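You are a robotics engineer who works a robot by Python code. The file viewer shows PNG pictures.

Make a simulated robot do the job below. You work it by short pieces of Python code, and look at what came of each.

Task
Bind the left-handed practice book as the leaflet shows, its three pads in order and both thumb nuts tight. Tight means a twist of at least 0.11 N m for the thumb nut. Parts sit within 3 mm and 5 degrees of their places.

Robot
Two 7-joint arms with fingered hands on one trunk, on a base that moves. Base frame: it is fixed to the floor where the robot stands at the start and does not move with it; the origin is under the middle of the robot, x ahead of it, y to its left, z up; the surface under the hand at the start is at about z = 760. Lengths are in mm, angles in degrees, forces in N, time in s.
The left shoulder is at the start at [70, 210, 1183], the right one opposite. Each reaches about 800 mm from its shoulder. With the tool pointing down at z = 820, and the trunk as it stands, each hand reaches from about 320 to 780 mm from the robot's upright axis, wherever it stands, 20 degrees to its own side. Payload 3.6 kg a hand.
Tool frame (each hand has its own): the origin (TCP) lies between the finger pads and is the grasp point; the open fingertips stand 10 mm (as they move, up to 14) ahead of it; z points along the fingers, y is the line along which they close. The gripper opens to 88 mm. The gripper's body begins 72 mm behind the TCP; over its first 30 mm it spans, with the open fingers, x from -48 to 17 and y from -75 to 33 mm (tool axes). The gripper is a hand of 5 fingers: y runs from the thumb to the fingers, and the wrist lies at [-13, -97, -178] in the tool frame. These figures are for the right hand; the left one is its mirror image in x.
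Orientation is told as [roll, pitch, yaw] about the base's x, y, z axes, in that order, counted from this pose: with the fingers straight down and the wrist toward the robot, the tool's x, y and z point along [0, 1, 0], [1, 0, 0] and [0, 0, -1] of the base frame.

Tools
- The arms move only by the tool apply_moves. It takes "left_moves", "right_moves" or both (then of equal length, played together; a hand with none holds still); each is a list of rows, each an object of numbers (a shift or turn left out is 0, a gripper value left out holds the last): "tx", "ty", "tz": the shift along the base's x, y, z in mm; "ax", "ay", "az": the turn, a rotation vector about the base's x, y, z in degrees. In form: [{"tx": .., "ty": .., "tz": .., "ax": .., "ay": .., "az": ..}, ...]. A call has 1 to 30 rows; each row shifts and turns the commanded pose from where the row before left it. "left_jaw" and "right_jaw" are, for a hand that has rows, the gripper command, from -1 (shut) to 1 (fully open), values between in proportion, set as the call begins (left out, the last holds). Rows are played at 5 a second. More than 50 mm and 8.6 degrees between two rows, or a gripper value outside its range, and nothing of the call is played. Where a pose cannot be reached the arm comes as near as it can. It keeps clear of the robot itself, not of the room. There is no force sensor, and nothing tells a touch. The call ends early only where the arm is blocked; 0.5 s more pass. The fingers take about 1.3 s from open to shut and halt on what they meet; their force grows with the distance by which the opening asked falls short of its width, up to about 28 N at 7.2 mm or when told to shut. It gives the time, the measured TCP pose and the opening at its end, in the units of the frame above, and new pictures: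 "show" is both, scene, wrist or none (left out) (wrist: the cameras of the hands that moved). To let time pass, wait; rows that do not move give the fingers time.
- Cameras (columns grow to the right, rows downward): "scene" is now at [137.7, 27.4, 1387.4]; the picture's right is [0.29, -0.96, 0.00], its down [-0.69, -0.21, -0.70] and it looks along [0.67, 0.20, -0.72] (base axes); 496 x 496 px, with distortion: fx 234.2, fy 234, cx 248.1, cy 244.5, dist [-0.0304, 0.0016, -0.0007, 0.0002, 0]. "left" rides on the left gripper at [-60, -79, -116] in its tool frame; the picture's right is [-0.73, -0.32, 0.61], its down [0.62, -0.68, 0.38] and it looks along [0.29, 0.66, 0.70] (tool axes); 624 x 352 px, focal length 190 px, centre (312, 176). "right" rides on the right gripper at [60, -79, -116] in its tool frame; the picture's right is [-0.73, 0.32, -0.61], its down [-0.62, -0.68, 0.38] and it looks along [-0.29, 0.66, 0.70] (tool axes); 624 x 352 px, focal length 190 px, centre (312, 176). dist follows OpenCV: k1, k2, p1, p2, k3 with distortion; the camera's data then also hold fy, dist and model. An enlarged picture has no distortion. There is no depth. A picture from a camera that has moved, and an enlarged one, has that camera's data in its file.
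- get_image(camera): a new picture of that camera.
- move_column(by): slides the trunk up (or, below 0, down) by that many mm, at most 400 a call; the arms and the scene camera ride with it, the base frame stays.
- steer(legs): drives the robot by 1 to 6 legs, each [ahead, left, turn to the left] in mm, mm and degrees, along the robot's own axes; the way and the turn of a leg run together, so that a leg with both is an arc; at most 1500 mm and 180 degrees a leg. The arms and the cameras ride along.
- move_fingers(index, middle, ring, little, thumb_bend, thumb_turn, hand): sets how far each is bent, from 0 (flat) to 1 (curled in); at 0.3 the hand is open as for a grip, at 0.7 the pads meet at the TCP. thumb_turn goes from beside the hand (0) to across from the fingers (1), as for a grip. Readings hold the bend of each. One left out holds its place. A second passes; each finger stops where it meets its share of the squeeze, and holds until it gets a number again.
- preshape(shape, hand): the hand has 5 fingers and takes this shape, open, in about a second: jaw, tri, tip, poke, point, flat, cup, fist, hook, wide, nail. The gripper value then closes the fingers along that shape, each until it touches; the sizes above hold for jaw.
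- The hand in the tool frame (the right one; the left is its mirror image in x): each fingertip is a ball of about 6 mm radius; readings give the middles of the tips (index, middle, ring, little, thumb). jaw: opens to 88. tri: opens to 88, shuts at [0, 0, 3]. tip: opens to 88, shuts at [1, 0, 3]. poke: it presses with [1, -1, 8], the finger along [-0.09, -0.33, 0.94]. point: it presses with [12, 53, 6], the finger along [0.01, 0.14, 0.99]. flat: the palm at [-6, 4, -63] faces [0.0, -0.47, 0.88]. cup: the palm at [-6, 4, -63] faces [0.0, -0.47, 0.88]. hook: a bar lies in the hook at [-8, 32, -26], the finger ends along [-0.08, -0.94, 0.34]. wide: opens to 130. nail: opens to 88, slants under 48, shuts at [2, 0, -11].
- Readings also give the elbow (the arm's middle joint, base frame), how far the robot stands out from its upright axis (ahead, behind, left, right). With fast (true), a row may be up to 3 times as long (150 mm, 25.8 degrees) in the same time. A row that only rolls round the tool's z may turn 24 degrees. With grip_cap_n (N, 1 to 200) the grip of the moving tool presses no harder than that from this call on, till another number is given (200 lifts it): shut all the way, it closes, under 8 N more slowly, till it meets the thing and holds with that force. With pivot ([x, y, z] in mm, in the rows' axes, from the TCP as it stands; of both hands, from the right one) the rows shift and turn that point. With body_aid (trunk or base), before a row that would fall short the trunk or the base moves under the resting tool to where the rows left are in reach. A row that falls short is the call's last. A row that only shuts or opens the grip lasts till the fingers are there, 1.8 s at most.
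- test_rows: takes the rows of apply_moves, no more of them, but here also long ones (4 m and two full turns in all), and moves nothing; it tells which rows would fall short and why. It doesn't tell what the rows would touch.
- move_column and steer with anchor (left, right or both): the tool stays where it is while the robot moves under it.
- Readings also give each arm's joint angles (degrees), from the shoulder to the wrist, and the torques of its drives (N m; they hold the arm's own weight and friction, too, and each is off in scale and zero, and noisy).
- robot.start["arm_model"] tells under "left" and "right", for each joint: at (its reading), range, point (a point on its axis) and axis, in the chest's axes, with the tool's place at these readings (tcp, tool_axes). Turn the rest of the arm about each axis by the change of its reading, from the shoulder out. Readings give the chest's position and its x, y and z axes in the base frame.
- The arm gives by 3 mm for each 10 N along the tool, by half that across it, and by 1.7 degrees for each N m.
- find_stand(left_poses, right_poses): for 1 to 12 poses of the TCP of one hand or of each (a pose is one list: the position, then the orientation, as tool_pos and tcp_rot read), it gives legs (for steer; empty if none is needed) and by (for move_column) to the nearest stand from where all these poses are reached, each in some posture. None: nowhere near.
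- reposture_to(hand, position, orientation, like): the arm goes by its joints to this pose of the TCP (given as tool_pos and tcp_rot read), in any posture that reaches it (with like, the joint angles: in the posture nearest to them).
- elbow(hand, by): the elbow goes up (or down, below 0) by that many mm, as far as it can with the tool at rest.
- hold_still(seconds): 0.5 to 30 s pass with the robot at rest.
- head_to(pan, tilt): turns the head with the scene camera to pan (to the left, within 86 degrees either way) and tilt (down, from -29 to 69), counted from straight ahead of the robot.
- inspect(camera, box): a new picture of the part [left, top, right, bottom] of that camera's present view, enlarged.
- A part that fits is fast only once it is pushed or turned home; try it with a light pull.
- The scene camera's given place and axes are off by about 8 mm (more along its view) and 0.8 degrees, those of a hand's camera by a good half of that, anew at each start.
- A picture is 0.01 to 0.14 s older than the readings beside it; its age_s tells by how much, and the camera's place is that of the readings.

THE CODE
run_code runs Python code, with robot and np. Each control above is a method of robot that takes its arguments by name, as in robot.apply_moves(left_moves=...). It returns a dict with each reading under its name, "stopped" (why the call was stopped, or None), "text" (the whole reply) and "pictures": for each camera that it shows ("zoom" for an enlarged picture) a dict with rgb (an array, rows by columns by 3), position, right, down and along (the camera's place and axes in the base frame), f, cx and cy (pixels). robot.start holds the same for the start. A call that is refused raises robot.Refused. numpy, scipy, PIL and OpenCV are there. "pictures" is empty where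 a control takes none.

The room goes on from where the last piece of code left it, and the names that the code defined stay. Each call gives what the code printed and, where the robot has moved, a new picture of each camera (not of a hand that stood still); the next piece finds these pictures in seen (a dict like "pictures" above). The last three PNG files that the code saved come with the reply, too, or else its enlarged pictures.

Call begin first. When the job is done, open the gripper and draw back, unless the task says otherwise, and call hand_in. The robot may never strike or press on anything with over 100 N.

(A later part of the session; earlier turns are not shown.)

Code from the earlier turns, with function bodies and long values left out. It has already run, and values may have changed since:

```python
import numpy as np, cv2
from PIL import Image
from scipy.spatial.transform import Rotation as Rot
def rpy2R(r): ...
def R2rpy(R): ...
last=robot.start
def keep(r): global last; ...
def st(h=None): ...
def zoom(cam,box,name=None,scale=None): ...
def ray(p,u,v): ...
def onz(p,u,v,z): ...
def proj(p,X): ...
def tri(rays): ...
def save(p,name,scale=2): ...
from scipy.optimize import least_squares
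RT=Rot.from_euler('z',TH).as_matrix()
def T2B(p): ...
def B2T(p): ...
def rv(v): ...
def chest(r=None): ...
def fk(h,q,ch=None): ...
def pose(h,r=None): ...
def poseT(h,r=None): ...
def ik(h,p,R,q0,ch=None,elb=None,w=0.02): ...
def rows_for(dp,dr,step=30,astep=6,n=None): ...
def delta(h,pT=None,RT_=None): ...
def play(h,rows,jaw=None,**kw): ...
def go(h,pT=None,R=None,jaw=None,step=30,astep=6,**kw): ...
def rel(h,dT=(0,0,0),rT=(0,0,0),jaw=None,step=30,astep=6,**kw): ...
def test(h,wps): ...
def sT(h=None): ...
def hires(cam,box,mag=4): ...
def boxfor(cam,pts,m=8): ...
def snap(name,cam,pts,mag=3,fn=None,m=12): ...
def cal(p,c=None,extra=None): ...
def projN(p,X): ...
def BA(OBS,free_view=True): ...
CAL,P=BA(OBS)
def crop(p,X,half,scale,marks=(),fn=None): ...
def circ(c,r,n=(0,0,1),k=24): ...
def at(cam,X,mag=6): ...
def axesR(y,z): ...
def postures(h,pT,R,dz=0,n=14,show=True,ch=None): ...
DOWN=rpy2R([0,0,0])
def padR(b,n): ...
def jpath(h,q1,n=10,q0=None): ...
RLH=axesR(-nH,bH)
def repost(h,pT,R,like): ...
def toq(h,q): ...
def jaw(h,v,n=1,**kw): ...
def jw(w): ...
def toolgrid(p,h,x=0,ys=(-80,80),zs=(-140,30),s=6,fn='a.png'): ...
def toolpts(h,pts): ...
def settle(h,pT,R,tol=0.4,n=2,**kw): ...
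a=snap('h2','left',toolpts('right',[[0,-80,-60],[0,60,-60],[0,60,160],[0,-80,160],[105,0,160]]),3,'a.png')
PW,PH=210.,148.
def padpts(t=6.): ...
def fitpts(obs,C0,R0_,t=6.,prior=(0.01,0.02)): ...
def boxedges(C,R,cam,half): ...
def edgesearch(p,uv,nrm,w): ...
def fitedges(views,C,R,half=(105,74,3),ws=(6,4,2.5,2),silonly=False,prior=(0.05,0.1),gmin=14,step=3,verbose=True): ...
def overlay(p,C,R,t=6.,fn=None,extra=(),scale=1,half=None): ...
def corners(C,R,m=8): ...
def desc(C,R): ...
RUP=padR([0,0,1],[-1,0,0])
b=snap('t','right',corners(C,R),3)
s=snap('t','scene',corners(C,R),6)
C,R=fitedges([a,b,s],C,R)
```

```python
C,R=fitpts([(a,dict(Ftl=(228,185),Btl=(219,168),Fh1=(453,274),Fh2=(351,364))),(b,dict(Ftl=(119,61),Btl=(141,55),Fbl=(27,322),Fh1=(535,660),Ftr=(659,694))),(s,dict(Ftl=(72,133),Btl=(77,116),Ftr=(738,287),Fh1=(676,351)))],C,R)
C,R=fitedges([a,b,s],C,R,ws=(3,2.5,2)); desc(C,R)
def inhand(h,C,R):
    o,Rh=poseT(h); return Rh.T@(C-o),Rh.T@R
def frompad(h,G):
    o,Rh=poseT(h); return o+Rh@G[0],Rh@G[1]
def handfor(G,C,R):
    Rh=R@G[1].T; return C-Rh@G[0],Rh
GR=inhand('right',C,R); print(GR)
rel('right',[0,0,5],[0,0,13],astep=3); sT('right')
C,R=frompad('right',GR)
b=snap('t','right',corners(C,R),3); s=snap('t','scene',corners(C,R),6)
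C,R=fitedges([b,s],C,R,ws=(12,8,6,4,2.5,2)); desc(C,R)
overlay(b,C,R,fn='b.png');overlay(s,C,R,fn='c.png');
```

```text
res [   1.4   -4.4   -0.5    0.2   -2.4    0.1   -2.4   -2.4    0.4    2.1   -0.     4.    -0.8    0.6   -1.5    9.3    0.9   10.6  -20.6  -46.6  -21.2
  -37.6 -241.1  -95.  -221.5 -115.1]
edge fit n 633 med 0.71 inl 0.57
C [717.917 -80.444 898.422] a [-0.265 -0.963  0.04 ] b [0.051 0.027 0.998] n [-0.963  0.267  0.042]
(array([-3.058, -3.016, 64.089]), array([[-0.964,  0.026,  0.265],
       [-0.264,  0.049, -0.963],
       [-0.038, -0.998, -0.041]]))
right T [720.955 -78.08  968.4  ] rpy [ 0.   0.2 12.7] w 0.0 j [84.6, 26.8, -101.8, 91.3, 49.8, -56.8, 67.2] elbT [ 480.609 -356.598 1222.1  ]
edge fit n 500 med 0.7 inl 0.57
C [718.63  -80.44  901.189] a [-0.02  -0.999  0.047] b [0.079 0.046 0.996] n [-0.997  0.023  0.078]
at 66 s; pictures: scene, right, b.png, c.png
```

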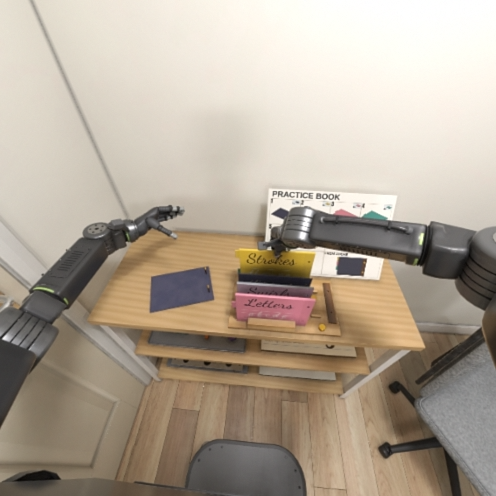

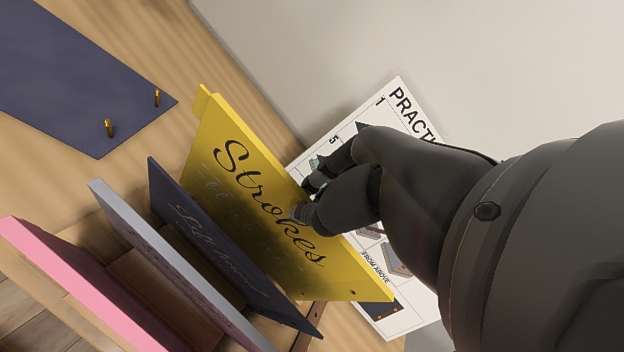

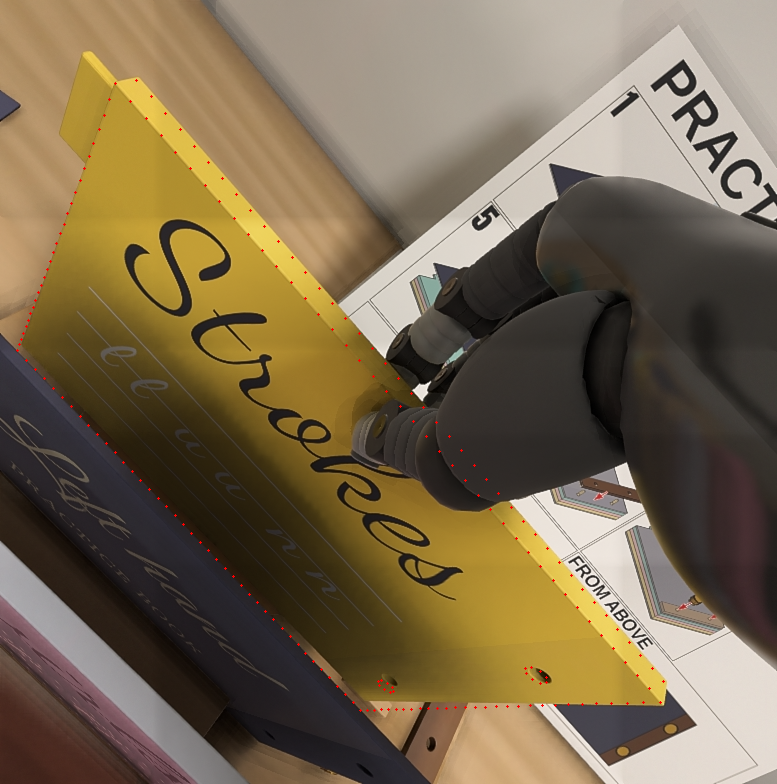

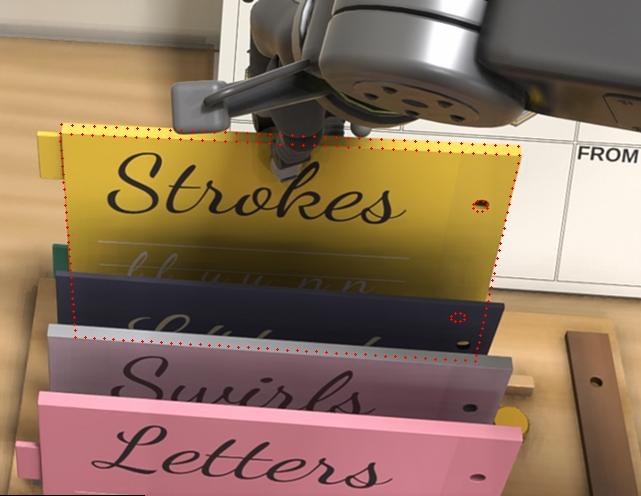

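```python
GR=inhand('right',C,R)
rel('right',[0,0,116],step=15); sT('right')
go('left',[620,330,930],RLH,step=25); sT('left')
```

```text
right T [ 719.983  -77.428 1082.9  ] rpy [ 0.   0.2 12.7] w 0.0 j [95.2, 28.7, -95.3, 95.3, 62.4, -66.1, 61.0] elbT [ 481.329 -363.679 1275.6  ]
left T [669.698 293.    953.1  ] rpy [-105.5   -3.5    1.6] w 87.9 j [28.3, 36.7, -24.1, 34.3, 161.2, -80.8, -25.1] elbT [ 344.799  353.007 1041.3  ]
at 71 s; pictures: scene, right, left
```

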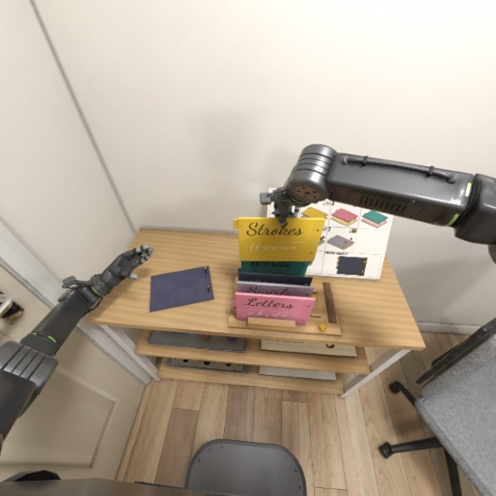

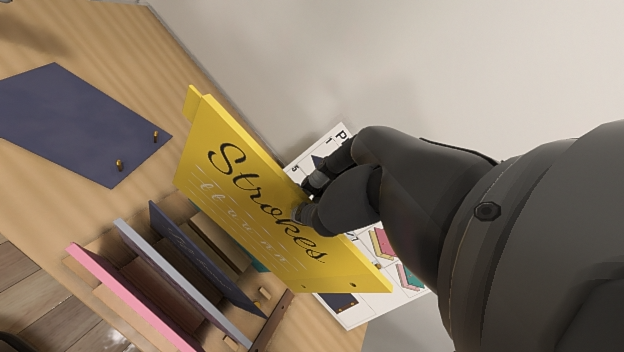

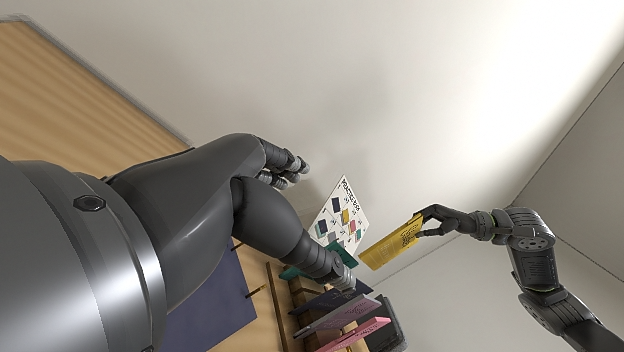

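```python
def keep(r):
    global last
    last=r
    if r.get('stopped'): print('STOPPED',r['stopped'])
    for l in r['text'].split('\n'):
        if any(w in l for w in ('short','block','back off','backed')): print('!!',l)
    return r
def GLeft(psi=30,zc=70,xc=0,roll=10):
    c,s=np.cos(np.radians(psi)),np.sin(np.radians(psi))
    Rh=axesR([0,0,-1],[c,s,0])      # hand axes in the pad frame
    Rr=rv([0,0,-roll])
    return Rr@np.array([xc,0,zc]),Rr@Rh.T
GL0=GLeft(); print(GL0)
gam=np.radians(30)
RH=padR([0,0,1],[-np.cos(gam),-np.sin(gam),0]); CH=np.array([650,140,1015.])
b=snap('t','right',corners(*frompad('right',GR)),3); s=snap('t','scene',corners(*frompad('right',GR)),6)
C,R=fitedges([b,s],*frompad('right',GR),ws=(12,8,6,4,2.5,2)); desc(C,R); GR=inhand('right',C,R); print(GR)
overlay(b,C,R,fn='b.png');overlay(s,C,R,fn='c.png');
pr,Rr=handfor(GR,CH,RH); print(pr,R2rpy(Rr)); postures('right',pr,Rr,n=5)
pl,Rl=handfor(GL0,CH,RH); print(pl,R2rpy(Rl)); postures('left',pl,Rl,n=8); print('pre'); postures('left',pl-85*Rl[:,2],Rl,n=8);
```

```text
(array([ 0.,  0., 70.]), array([[ 0.492, -0.853, -0.174],
       [-0.087,  0.15 , -0.985],
       [ 0.866,  0.5  ,  0.   ]]))
edge fit n 535 med 0.35 inl 0.74
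C [ 719.107  -78.833 1017.047] a [ 0.065 -0.998  0.007] b [0.047 0.01  0.999] n [-0.997 -0.064  0.047]
(array([-1.492, -0.98 , 65.757]), array([[-0.988, -0.   ,  0.156],
       [-0.156,  0.044, -0.987],
       [-0.007, -0.999, -0.044]]))
[ 647.548  139.941 1080.735] [-0.005 -2.546 39.001]
  m   1 [ 70.  -4. -65.  84.  42. -80.  36.] [ 490. -199. 1157.]
  m   1 [ 70.  -4. -65.  84.  42. -80.  36.] [ 490. -199. 1157.]
  m   1 [ 70.  -4. -65.  84.  42. -80.  36.] [ 490. -199. 1157.]
  m   1 [ 70.  -4. -65.  84.  42. -80.  36.] [ 490. -199. 1157.]
  m  13 [ 84.   1. -82.  84.  55. -68.  47.] [ 505. -218. 1221.]
[619.689 192.5   980.   ] [-120.381   -8.649   35.038]
  m   9 [  1. -14.  35.  86. 119. -63. -20.] [230. 120. 949.]
  m  37 [ -7.  20.  -6.  86.   4.  44. 119.] [192. 280. 959.]
  m  36 [ -7.  23. -10.  86.  10.  45. 115.] [195. 292. 964.]
  m  34 [ -5.  30. -19.  86.  25.  47. 105.] [205. 323. 978.]
  m  19 [ 10.  47. -52.  86.  60.  62.  85.] [ 259.  386. 1031.]
  m  15 [  16.   50.  -62.   86. -114.  -66.  -97.] [ 275.  394. 1044.]
  m   8 [  27.   52.  -78.   86. -106.  -73. -100.] [ 302.  402. 1065.]
pre
  m  12 [ -2.  -3.  35.  75. 131. -69. -25.] [212. 178. 942.]
  m   1 [  6. -12.  53.  75. 113. -80. -18.] [252. 137. 949.]
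  m  17 [ -4.  41. -31.  75.  38.  64. 104.] [ 209.  369. 1008.]
  m  10 [   4.   48.  -49.   75. -127.  -71.  -83.] [ 237.  392. 1032.]
  m   7 [   8.   50.  -55.   75. -123.  -74.  -85.] [ 246.  397. 1039.]
  m   1 [  18.   53.  -72.   75. -113.  -80.  -88.] [ 272.  406. 1056.]
  m   1 [  18.   53.  -72.   75. -113.  -80.  -88.] [ 272.  406. 1056.]
at 71 s; pictures: b.png, c.png
```

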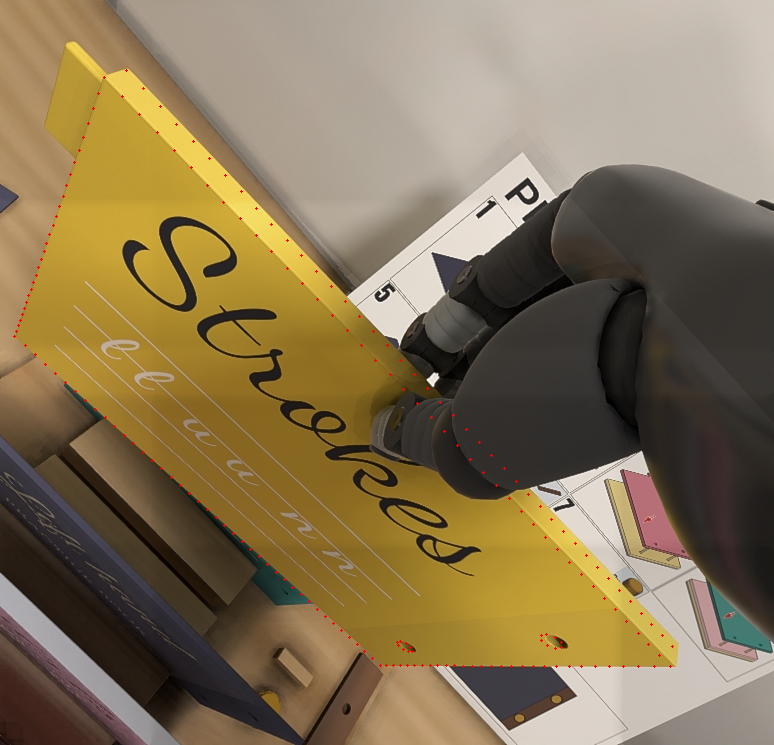

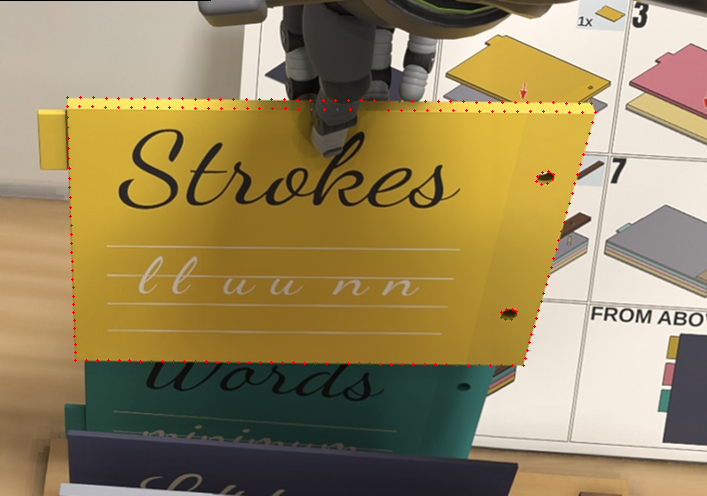

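```python
bB=P['tf']-P['tn']; bB[2]=0; bB/=np.linalg.norm(bB); aB=np.cross(bB,[0,0,1.]); RB=np.array([aB,bB,[0,0,1.]]).T
print(bB,np.degrees(np.arctan2(bB[1],bB[0])))
HA=93.
def padat(mid,zunder,tilt,t=6.,RBk=None):
    RBk=RB if RBk is None else RBk
    R=rv(RBk[:,1]*tilt)@RBk
    return np.array([mid[0],mid[1],zunder])-R@np.array([HA,0,-t/2]),R
mid=(P['tf']+P['tn'])/2
Cp,Rp=padat(mid,790,7); desc(Cp,Rp)
pp,Rpl=handfor(GL0,Cp,Rp); print(pp,R2rpy(Rpl)); postures('left',pp,Rpl,n=16); print('back'); postures('left',pp-80*Rpl[:,2],Rpl,n=10);
```

```text
[0.948 0.317 0.   ] 18.504698066291887
C [718.526 232.829 804.311] a [ 0.315 -0.941 -0.122] b [0.948 0.317 0.   ] n [ 0.039 -0.116  0.993]
[666.239 278.78  811.699] [-65.572  75.214  72.4  ]
  m   8 [ 11.  -0.  37.  81.  39. -73.  87.] [282. 193. 953.]
  m   6 [ 13.  -3.  41.  81.  36. -75.  85.] [291. 181. 955.]
  m  22 [  3.  15.  16.  81.  55. -59. 101.] [244. 267. 958.]
  m  27 [  2.  22.   9.  81.  60. -54. 105.] [237. 294. 967.]
  m  40 [  1.  35.  -7.  81.  70. -41. 113.] [235. 348. 996.]
  m  48 [  4.  43. -19.  81.  76. -33. 118.] [ 243.  379. 1021.]
  m  59 [ 10.  52. -36.  81. -95.  22. -58.] [ 261.  408. 1054.]
  m  63 [ 20.  58. -54.  81. -86.  14. -58.] [ 281.  423. 1083.]
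  m  51 [ 23.  59. -59.  81.  97. -12. 121.] [ 286.  426. 1089.]
  m  63 [ 32.  61. -73.  81. -69.   7. -67.] [ 302.  431. 1107.]
  m  48 [ 34.  61. -76.  81. 116.  -6. 109.] [ 305.  431. 1110.]
  m   1 [  68.   -9.  126.   81.  154.   80. -155.] [ 478.  150. 1118.]
  m  60 [  42.   62.  -87.   81.  -20.    3. -111.] [ 317.  433. 1123.]
  m  35 [  45.   62.  -91.   81.    8.    3. -137.] [ 322.  433. 1127.]
  m  32 [  45.   62.  -91.   81.   11.    3. -140.] [ 322.  433. 1127.]
  m  42 [  51.   61. -101.   81. -122.   -5.   -3.] [ 333.  432. 1137.]
back
  m   6 [  0.   8.  37.  87.  52. -75.  89.] [226. 237. 949.]
  m   8 [ -1.  10.  35.  87.  53. -73.  90.] [221. 245. 950.]
  m  21 [ -8.  22.  21.  87.  65. -60.  98.] [191. 303. 969.]
  m  40 [-12.  41.   2.  87. -99.  41. -74.] [ 181.  379. 1018.]
  m  51 [-11.  51. -11.  87. -89.  30. -73.] [ 192.  414. 1053.]
  m  51 [-11.  52. -11.  87. -89.  30. -73.] [ 192.  414. 1053.]
  m  57 [ -5.  61. -27.  87. -74.  19. -77.] [ 213.  440. 1089.]
  m  57 [  1.  66. -38.  87. -62.  14. -84.] [ 228.  449. 1107.]
  m  22 [ 12.  69. -54.  87. 142. -10.  78.] [ 244.  456. 1126.]
  m  32 [  27.   72.  -75.   87.    6.    8. -140.] [ 264.  460. 1145.]
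at 71 s; pictures: none, as the robot has not moved
```

```python
pre=pl-95*Rl[:,2]
qpre,e=ik('left',T2B(pre),RT@Rl,np.array([-8,25,-5,75,5,50,115.])); print(qpre,e,pre); jpath('left',qpre)
```

```text
[-10.041  26.547  -5.323  73.681   8.068  59.483 122.636] 0.0025529539400217915 [578.553 263.75  932.5  ]
   tcp [669. 292. 954.] wr [571. 458. 889.] el [ 344.  351. 1040.]
   tcp [678. 276. 883.] wr [562. 442. 874.] el [ 331.  347. 1028.]
   tcp [681. 278. 816.] wr [551. 427. 862.] el [ 317.  343. 1018.]
   tcp [681. 297. 764.] wr [538. 412. 851.] el [ 303.  339. 1008.]
   tcp [681. 326. 734.] wr [525. 398. 841.] el [ 287.  335. 1000.]
   tcp [683. 356. 732.] wr [510. 386. 833.] el [271. 332. 993.]
   tcp [685. 376. 755.] wr [495. 374. 827.] el [254. 328. 986.]
   tcp [680. 376. 798.] wr [479. 363. 823.] el [236. 324. 981.]
   tcp [663. 354. 849.] wr [463. 354. 820.] el [218. 320. 977.]
   tcp [630. 314. 897.] wr [446. 345. 818.] el [200. 316. 975.]
   tcp [579. 264. 933.] wr [428. 338. 818.] el [181. 312. 973.]
at 71 s; pictures: none, as the robot has not moved
```

```python
qa=np.array([5,32,-12,88,150,-8,-15.]); qb=np.array([0,30,-10,88,20,8,115.])
jpath('left',qa,5); print(); jpath('left',qb,5,q0=qa); print(); jpath('left',qpre,5,q0=qb)
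```

```text
tcp [669. 292. 954.] wr [571. 458. 889.] el [ 344.  351. 1040.]
   tcp [692. 266. 944.] wr [576. 423. 891.] el [ 328.  347. 1027.]
   tcp [710. 244. 939.] wr [575. 390. 898.] el [ 311.  344. 1015.]
   tcp [721. 229. 943.] wr [569. 358. 911.] el [ 292.  341. 1005.]
   tcp [727. 221. 953.] wr [557. 329. 928.] el [273. 338. 997.]
   tcp [725. 222. 970.] wr [540. 303. 949.] el [252. 335. 990.]

   tcp [725. 222. 970.] wr [540. 303. 949.] el [252. 335. 990.]
   tcp [725. 230. 950.] wr [536. 303. 944.] el [248. 333. 988.]
   tcp [724. 242. 939.] wr [531. 302. 938.] el [243. 331. 986.]
   tcp [722. 251. 938.] wr [525. 302. 933.] el [239. 330. 985.]
   tcp [717. 252. 942.] wr [520. 302. 927.] el [234. 328. 983.]
   tcp [708. 244. 946.] wr [515. 301. 922.] el [230. 326. 982.]

   tcp [708. 244. 946.] wr [515. 301. 922.] el [230. 326. 982.]
   tcp [691. 252. 945.] wr [502. 309. 900.] el [220. 323. 979.]
   tcp [669. 258. 943.] wr [486. 317. 878.] el [211. 321. 977.]
   tcp [643. 262. 940.] wr [469. 324. 858.] el [201. 318. 976.]
   tcp [613. 264. 937.] wr [449. 331. 837.] el [191. 315. 974.]
   tcp [579. 264. 933.] wr [428. 338. 818.] el [181. 312. 973.]
at 71 s; pictures: none, as the robot has not moved
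```

```python
toq('left',qa)
if np.abs(np.array(last['left_joint angles'])-qa).max()<25:
    toq('left',qb)
    if np.abs(np.array(last['left_joint angles'])-qb).max()<25:
        repost('left',pre,Rl,qpre)
```

```text
left T [724.245 221.193 969.7  ] rpy [-98.3  10.   36.1] w 87.9 j [4.5, 31.9, -11.7, 88.9, 147.9, -7.4, -13.0] elbT [249.849 331.486 990.3  ]
left T [707.359 244.121 945.6  ] rpy [-100.    11.5   42.8] w 87.9 j [-0.3, 30.9, -10.8, 88.8, 28.4, 8.0, 107.2] elbT [229.533 327.655 986.2  ]
Traceback (most recent call last):
  File "code34", line 6, in <module>
    repost('left',pre,Rl,qpre)
    ~~~~~~^^^^^^^^^^^^^^^^^^^^
  File "code20", line 3, in repost
    r=keep(robot.reposture_to(hand=h,position=[float(v) for v in T2B(pT)],orientation=[float(v) for v in R2rpy(RT@R)],like=[float(v) for v in like])); sT(h); return r
           ~~~~~~~~~~~~~~~~~~^^^^^^^^^^^^^^^^^^^^^^^^^^^^^^^^^^^^^^^^^^^^^^^^^^^^^^^^^^^^^^^^^^^^^^^^^^^^^^^^^^^^^^^^^^^^^^^^^^^^^^^^^^^^^^^^^^^^^^^
Refused: it found no way there; nothing moved
at 76 s; pictures: scene, left
```

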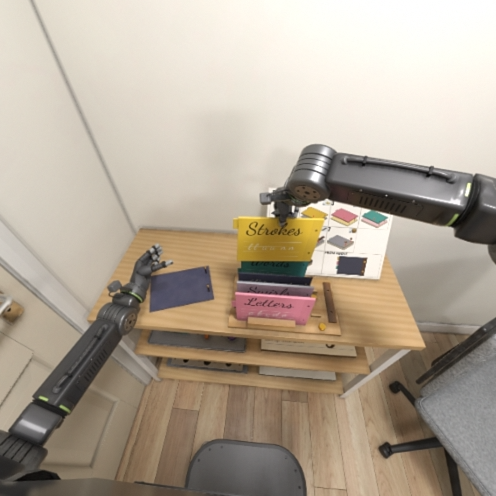

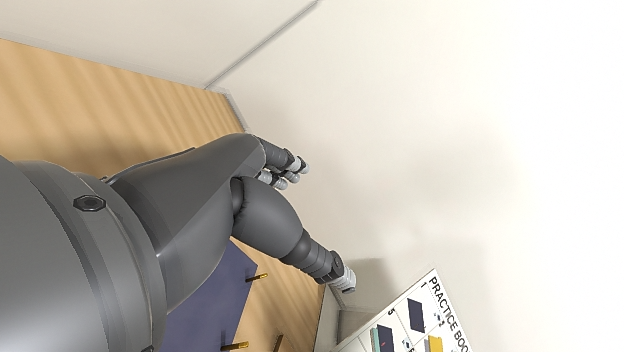

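```python
test('left',[(pre,Rl),(pl,Rl)])
test('left',[(pl,Rl)])
```

```text
every row is in reach
left fingertips at the last pose, as now bent (base frame): [[587.0, 372.0, 994.0], [595.0, 369.0, 982.0], [599.0, 368.0, 969.0], [595.0, 373.0, 949.0], [524.0, 298.0, 974.0]]
every row is in reach
left fingertips at the last pose, as now bent (base frame): [[587.0, 372.0, 994.0], [595.0, 369.0, 982.0], [599.0, 368.0, 969.0], [595.0, 373.0, 949.0], [524.0, 298.0, 974.0]]
at 76 s; pictures: scene
```

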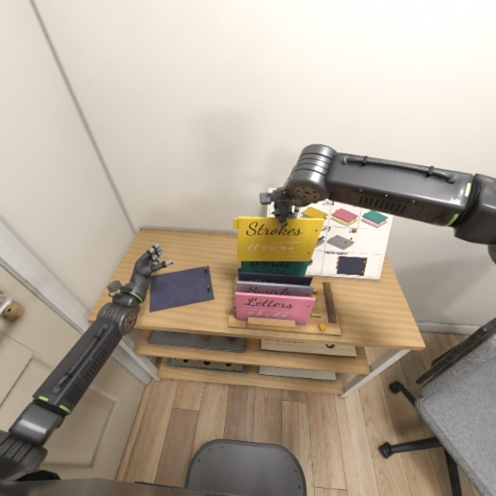

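```python
go('left',pre,Rl,step=25,astep=5); sT('left')
go('right',pr,Rr,step=20,astep=4); settle('right',pr,Rr); sT('right')
def measure(C,R,cams=('right','scene'),t=6.,ws=(12,8,6,4,2.5,2),mags=dict(left=3,right=3,scene=6),show=True):
    vs=[snap('t',c,corners(C,R),mags[c]) for c in cams]
    C,R=fitedges(vs,C,R,half=(105,74,t/2),ws=ws); desc(C,R)
    if show:
        for v,fn in zip(vs,['a.png','b.png','c.png']): overlay(v,C,R,t,fn=fn)
    return C,R,vs
C,R,vs=measure(*frompad('right',GR),cams=('right','scene','left')); GR=inhand('right',C,R); print(GR); print(inhand('left',C,R))
```

```text
left T [578.137 263.945 933.8  ] rpy [-120.4   -8.6   34.6] w 87.9 j [-9.2, 32.7, -14.2, 74.2, 19.6, 61.0, 115.8] elbT [185.543 335.554 986.6  ]
right T [ 648.287  137.798 1081.2  ] rpy [-0.1 -2.6 39.1] w 0.0 j [95.0, 1.5, -94.4, 84.5, 64.6, -59.1, 52.8] elbT [ 507.456 -223.139 1272.9  ]
edge fit n 757 med 0.78 inl 0.57
C [ 648.187  139.922 1015.225] a [ 0.565 -0.823 -0.048] b [ 0.019 -0.045  0.999] n [-0.825 -0.566 -0.01 ]
(array([ 1.826, -1.732, 65.962]), array([[-0.996, -0.049,  0.081],
       [-0.083,  0.032, -0.996],
       [ 0.046, -0.998, -0.036]]))
(array([  0.756,  -0.602, 163.851]), array([[ 0.546, -0.829, -0.124],
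       [-0.009,  0.141, -0.99 ],
       [ 0.838,  0.542,  0.069]]))
at 82 s; pictures: scene, right, left, a.png, b.png, c.png
```

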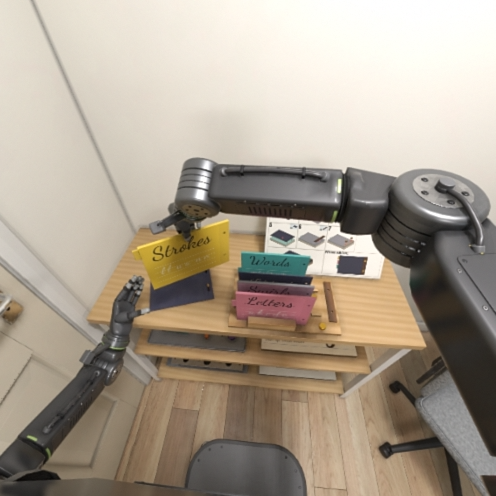

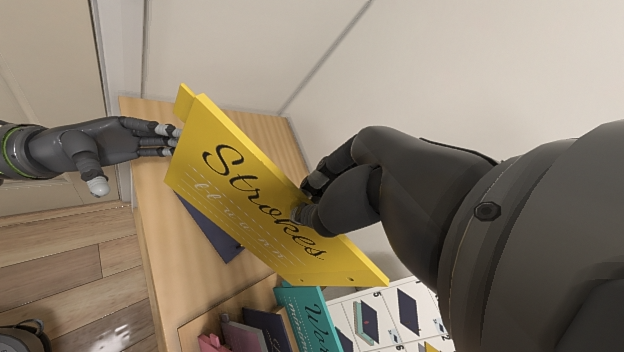

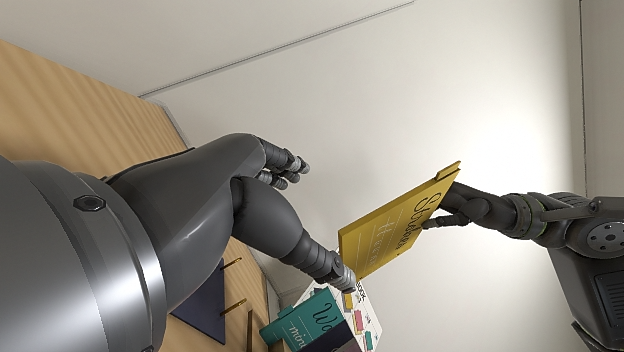

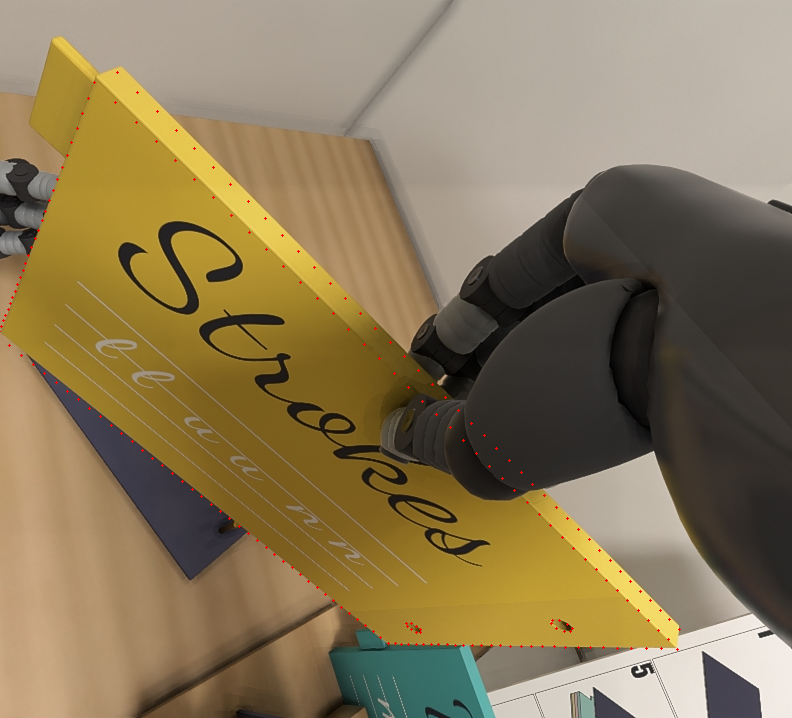

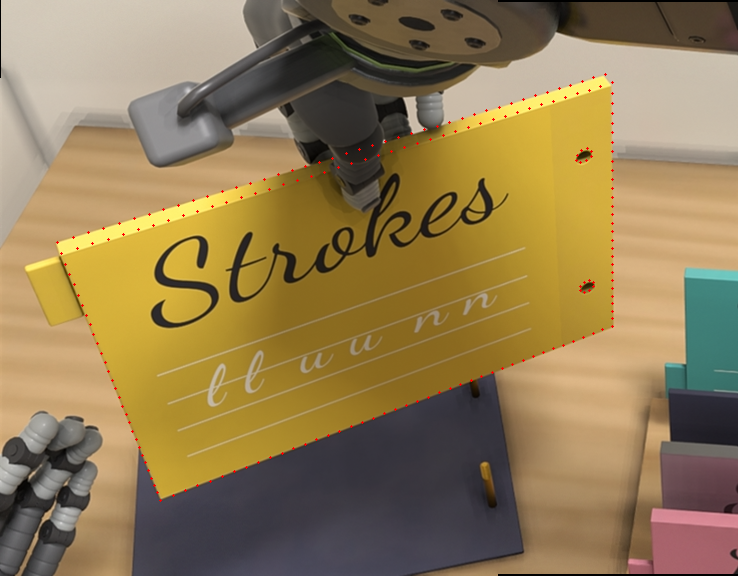

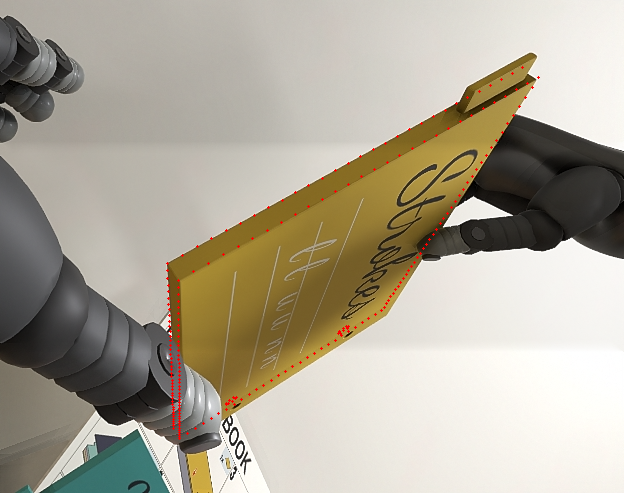

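```python
GL0=GLeft(psi=30,zc=72,xc=0,roll=8)
pl,Rl=handfor(GL0,C,R)
go('left',pl-90*Rl[:,2],Rl,jaw=jw(50)); go('left',pl,Rl,step=12); settle('left',pl,Rl); sT('left')
C,R,vs=measure(C,R,cams=('right','scene','left'),ws=(6,4,2.5,2)); print(inhand('left',C,R))
```

```text
left T [613.185 192.019 980.9  ] rpy [-117.5   -7.9   37.9] w 50.7 j [-10.5, 25.7, -11.3, 92.7, 19.4, 39.6, 104.7] elbT [176.007 306.596 966.7  ]
edge fit n 697 med 0.79 inl 0.6
C [ 647.74   140.915 1015.632] a [ 0.556 -0.83  -0.047] b [ 0.016 -0.046  0.999] n [-0.831 -0.556 -0.012]
(array([-2.596,  0.687, 70.745]), array([[ 0.493, -0.858, -0.144],
       [-0.077,  0.122, -0.99 ],
       [ 0.867,  0.499, -0.006]]))
at 86 s; pictures: scene, left, a.png, b.png, c.png
```

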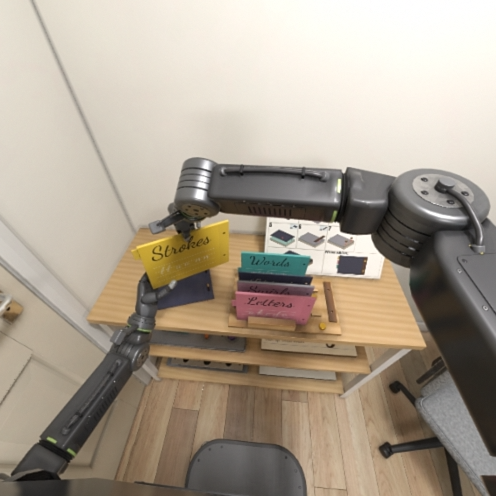

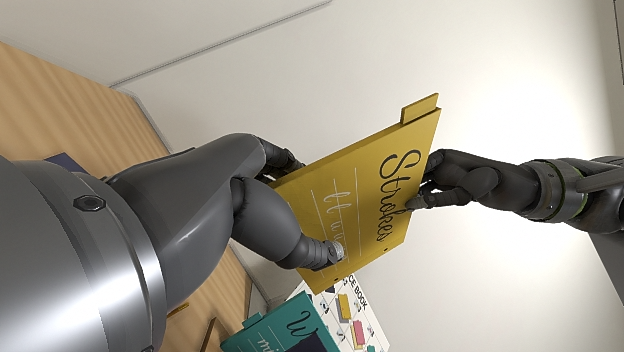

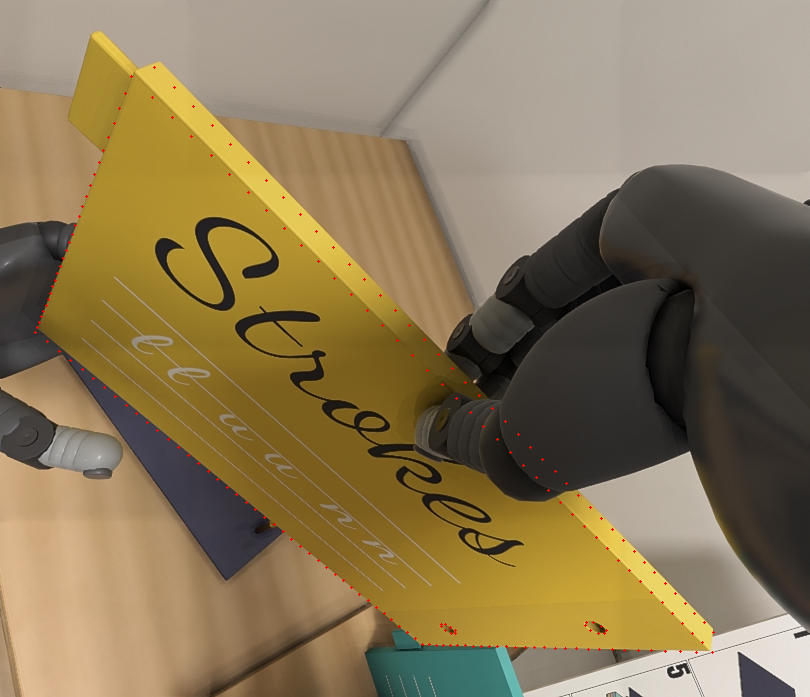

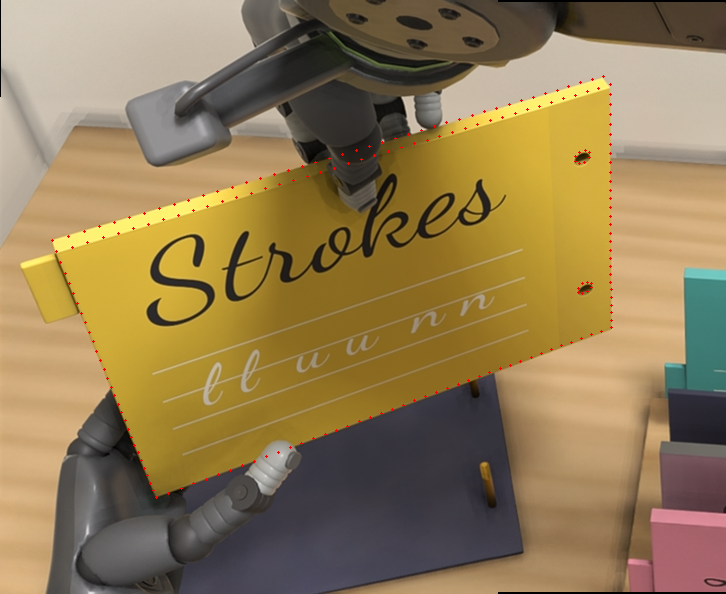

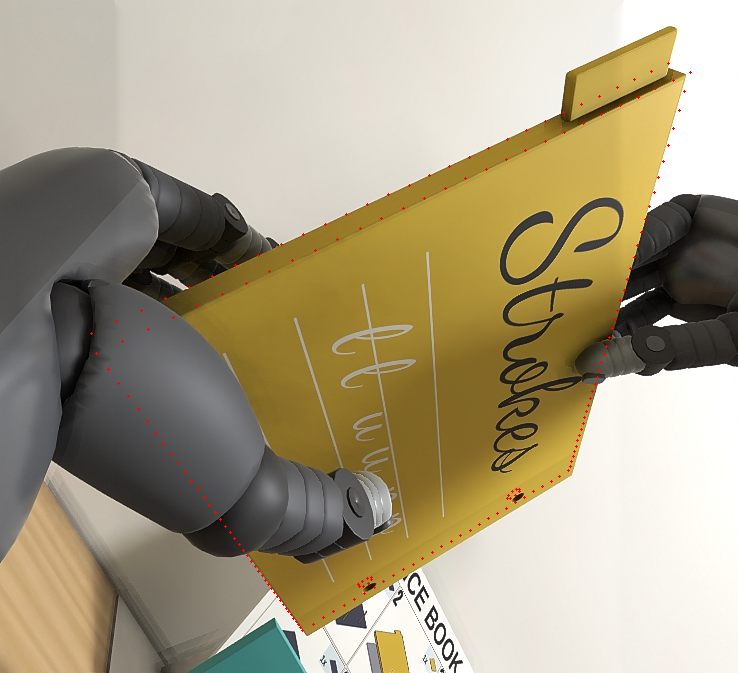

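```python
jaw('left',-1); jaw('left',-1,2); print(last['left_fingertips'],last['left_grip_width'])
GL=inhand('left',C,R)
jaw('right',jw(40)); rel('right',[0,0,30],step=15)
C,R,vs=measure(*frompad('left',GL),cams=('right','scene','left')); GL=inhand('left',C,R); print(GL); sT()
```

```text
[[-4.3, 4.9, 3.4], [6.7, 3.4, 2.0], [23.3, 0.1, -0.2], [36.5, 0.7, -9.7], [-2.1, -8.6, 2.3]] 0.0
edge fit n 275 med 0.95 inl 0.51
C [ 649.148  140.048 1010.812] a [ 0.549 -0.833 -0.072] b [ 0.03  -0.067  0.997] n [-0.835 -0.55  -0.012]
(array([ 1.806, -0.106, 69.738]), array([[ 0.509, -0.849, -0.14 ],
       [-0.09 ,  0.109, -0.99 ],
       [ 0.856,  0.517, -0.021]]))
left T [613.476 191.947 980.8  ] rpy [-117.2   -7.3   38.1] w 0.0 j [-10.7, 25.7, -11.2, 93.2, 19.6, 38.7, 104.6] elbT [174.892 306.254 968.5  ]
right T [ 647.384  140.391 1111.9  ] rpy [-0.2 -2.3 38.9] w 39.0 j [97.6, 1.3, -91.6, 83.9, 67.9, -62.1, 51.0] elbT [ 504.39  -218.878 1285.9  ]
at 92 s; pictures: scene, right, left, a.png, b.png, c.png
```

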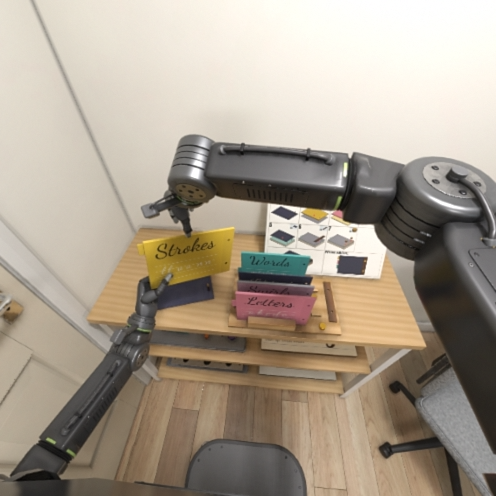

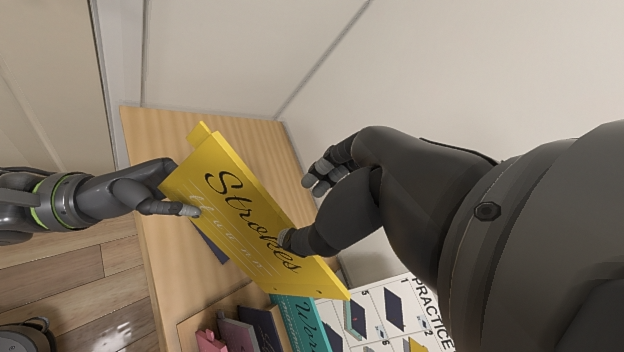

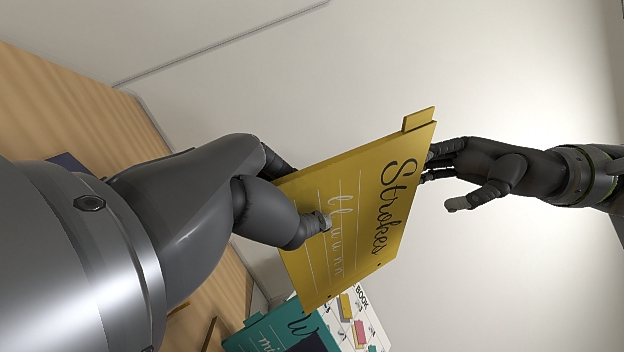

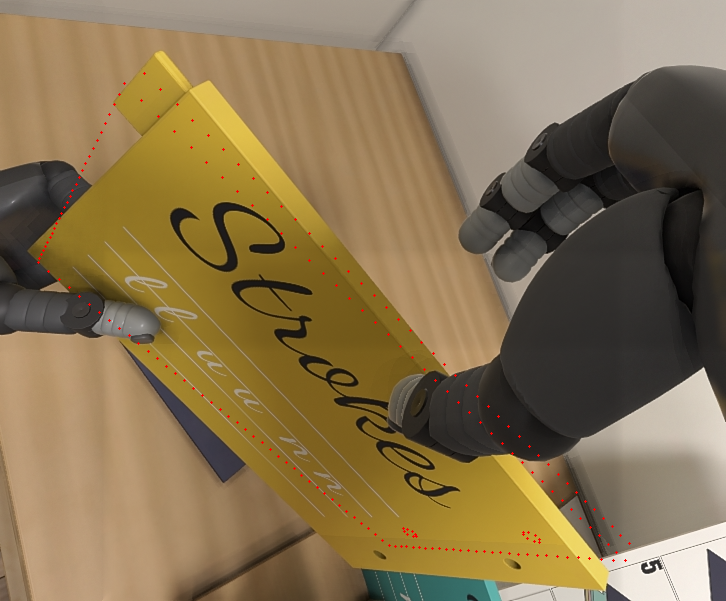

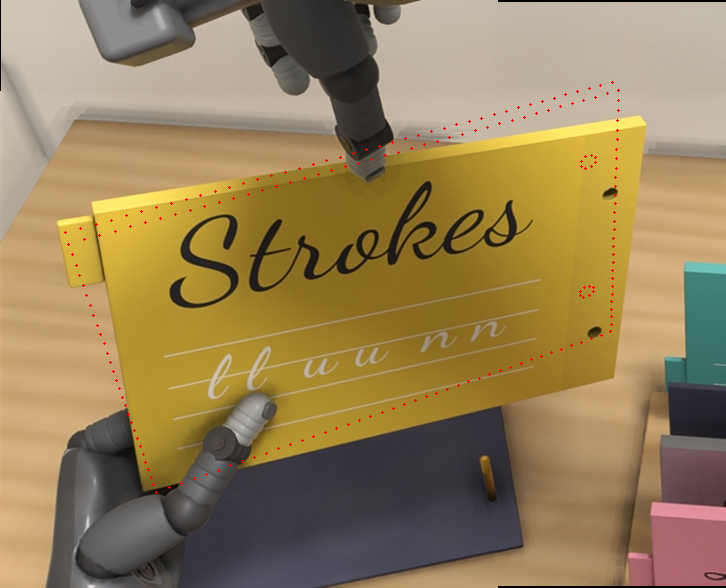

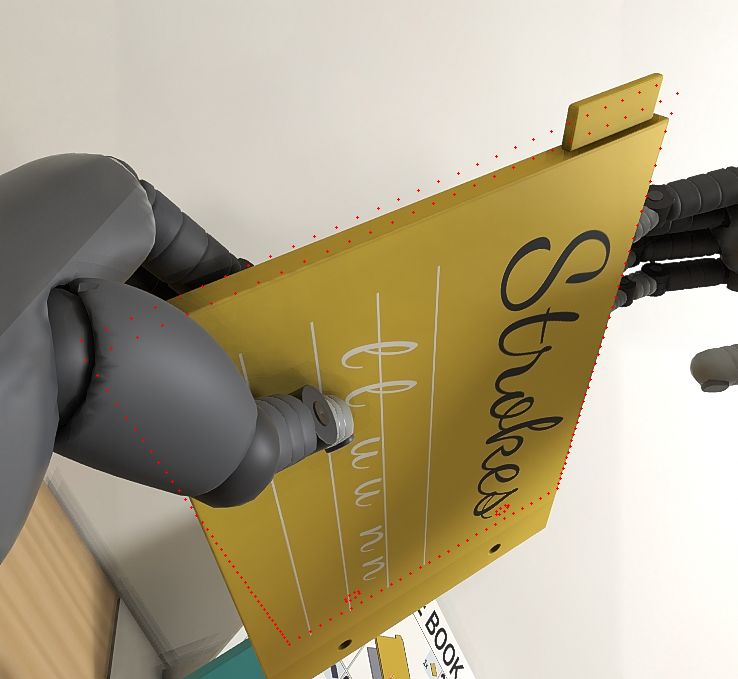

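```python
C,R=fitpts([(vs[0],dict(Ftl=(190,90),Btl=(210,81),Fbl=(30,251),Fh1=(512,564),Fh2=(379,555),Fbr=(356,567))),(vs[1],dict(Ftl=(94,214),Btl=(91,201),Ftr=(646,126),Fbr=(614,378),Fh1=(610,193),Fh2=(594,332),Fbl=(143,490))),(vs[2],dict(Ftl=(669,119),Fh1=(495,548),Fh2=(345,644),Ftr=(547,527)))],C,R)
C,R=fitedges(vs,C,R,ws=(4,2.5,2)); desc(C,R); GL=inhand('left',C,R); print(GL)
print('corner in tool',GL[0]+GL[1]@[-105,-74,0])
for v in vs:
    c2,r2=fitedges([v],C,R,ws=(3,2,2)); print(v['cam'],c2-C,np.degrees(Rot.from_matrix(r2@R.T).as_rotvec()))
```

```text
res [-1.6  2.9 -3.1  3.  -0.7 -0.6 -1.8  7.8 -0.9  4.2 -4.6  4.  -0.6 -6.2  0.2 -3.8  2.7 -2.7 -0.  -2.   1.4  0.2  0.7 -2.  -0.9 -4.8 -0.9 -4.2 -0.7
 -1.5 -1.2 -3.9 -0.5 -1.5]
edge fit n 686 med 0.54 inl 0.69
C [ 645.969  135.23  1007.448] a [ 0.491 -0.854 -0.174] b [ 0.119 -0.132  0.984] n [-0.863 -0.504  0.037]
(array([ 4.992, -5.964, 70.159]), array([[ 0.583, -0.786, -0.207],
       [-0.161,  0.137, -0.977],
       [ 0.796,  0.603, -0.047]]))
corner in tool [  1.891   0.811 -58.081]
edge fit n 214 med 0.12 inl 0.94
right [0.892 0.922 0.088] [-0.58   0.753  0.103]
edge fit n 349 med 0.29 inl 0.87
scene [-0.639 -0.231 -0.284] [-0.538  0.807  0.171]
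edge fit n 236 med 0.12 inl 0.83
left [-0.89  -1.09  -0.007] [-0.551  1.047 -0.275]
at 92 s; pictures: none, as the robot has not moved
```

```python
go('right',[640,-60,1100],rpy2R([0,0,35]),step=35)
def jrows(h,q1,n):
    q0=np.array(last[h+'_joint angles']); ps=[fk(h,q0+(np.array(q1)-q0)*t)[:2] for t in np.linspace(0,1,n+1)]
    return [rows_for(b[0]-a[0],np.degrees(Rot.from_matrix(b[1]@a[1].T).as_rotvec()),n=1)[0] for a,b in zip(ps,ps[1:])]
Cp,Rp=padat(mid+[-10,25,0],870,0)
pp,Rpl=handfor(GL,Cp,Rp); print(pp,R2rpy(Rpl))
qp,e=ik('left',T2B(pp),RT@Rpl,np.array([0,30,0,95,60,-50,105.])); print(qp,e)
q0=np.array(last['left_joint angles'])
for t in np.linspace(0,1,7):
    p,Rh,pts=fk('left',q0+(qp-q0)*t); p=B2T(p);Rh=RT.T@Rh; cs=np.array(corners(p+Rh@GL[0],Rh@GL[1],0))
    print(np.round(p),'wr',np.round(B2T(pts[5])),'br',np.round(cs[2]),'tr',np.round(cs[3]))
```

```text
[653.59  303.547 871.475] [-77.284  77.769  68.094]
[ -5.342  28.09   10.54   94.544  60.528 -51.688 122.132] 0.00459315655285871
[612. 190. 983.] wr [452. 259. 879.] br [687.  54. 919.] tr [ 704.   34. 1064.]
[647. 230. 961.] wr [462. 278. 893.] br [715.  91. 893.] tr [ 767.   88. 1031.]
[669. 264. 936.] wr [472. 298. 908.] br [728. 120. 871.] tr [811. 136. 993.]
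[680. 289. 912.] wr [479. 317. 923.] br [728. 138. 856.] tr [835. 171. 953.]
[679. 304. 891.] wr [485. 337. 939.] br [718. 145. 850.] tr [841. 191. 917.]
[670. 308. 877.] wr [490. 356. 955.] br [698. 143. 855.] tr [833. 194. 889.]
[654. 304. 871.] wr [492. 375. 972.] br [671. 136. 873.] tr [812. 183. 873.]
at 94 s; pictures: scene, right
```

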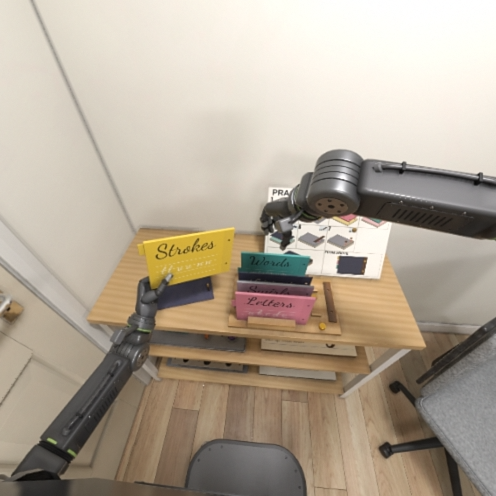

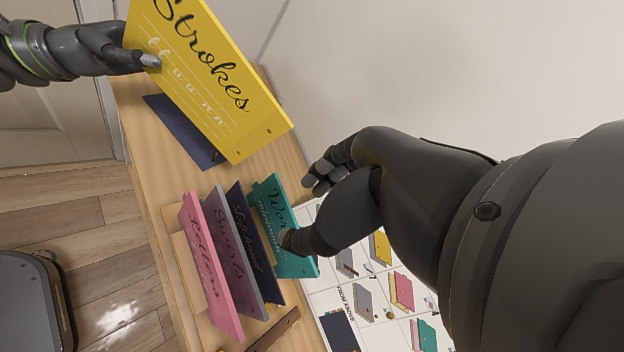

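```python
qp,e=ik('left',T2B(pp+[0,0,20]),RT@Rpl,qp)
play('left',jrows('left',qp,22)); sT('left')
C,R=frompad('left',GL); desc(C,R)
vs=[snap('t',c,corners(C,R,25),m) for c,m in (('right',3),('scene',5),('left',3))]
for v,fn in zip(vs,['a.png','b.png','c.png']): overlay(v,C,R,fn=fn)
```

```text
left T [655.917 305.167 888.5  ] rpy [-76.6  77.3  69. ] w 0.0 j [-7.1, 39.1, 2.2, 97.8, 62.8, -43.6, 132.9] elbT [ 198.945  370.559 1010.7  ]
C [710.702 260.669 889.676] a [ 0.321 -0.947 -0.008] b [0.947 0.321 0.003] n [-0.001 -0.009  1.   ]
at 99 s; pictures: scene, left, a.png, b.png, c.png
```

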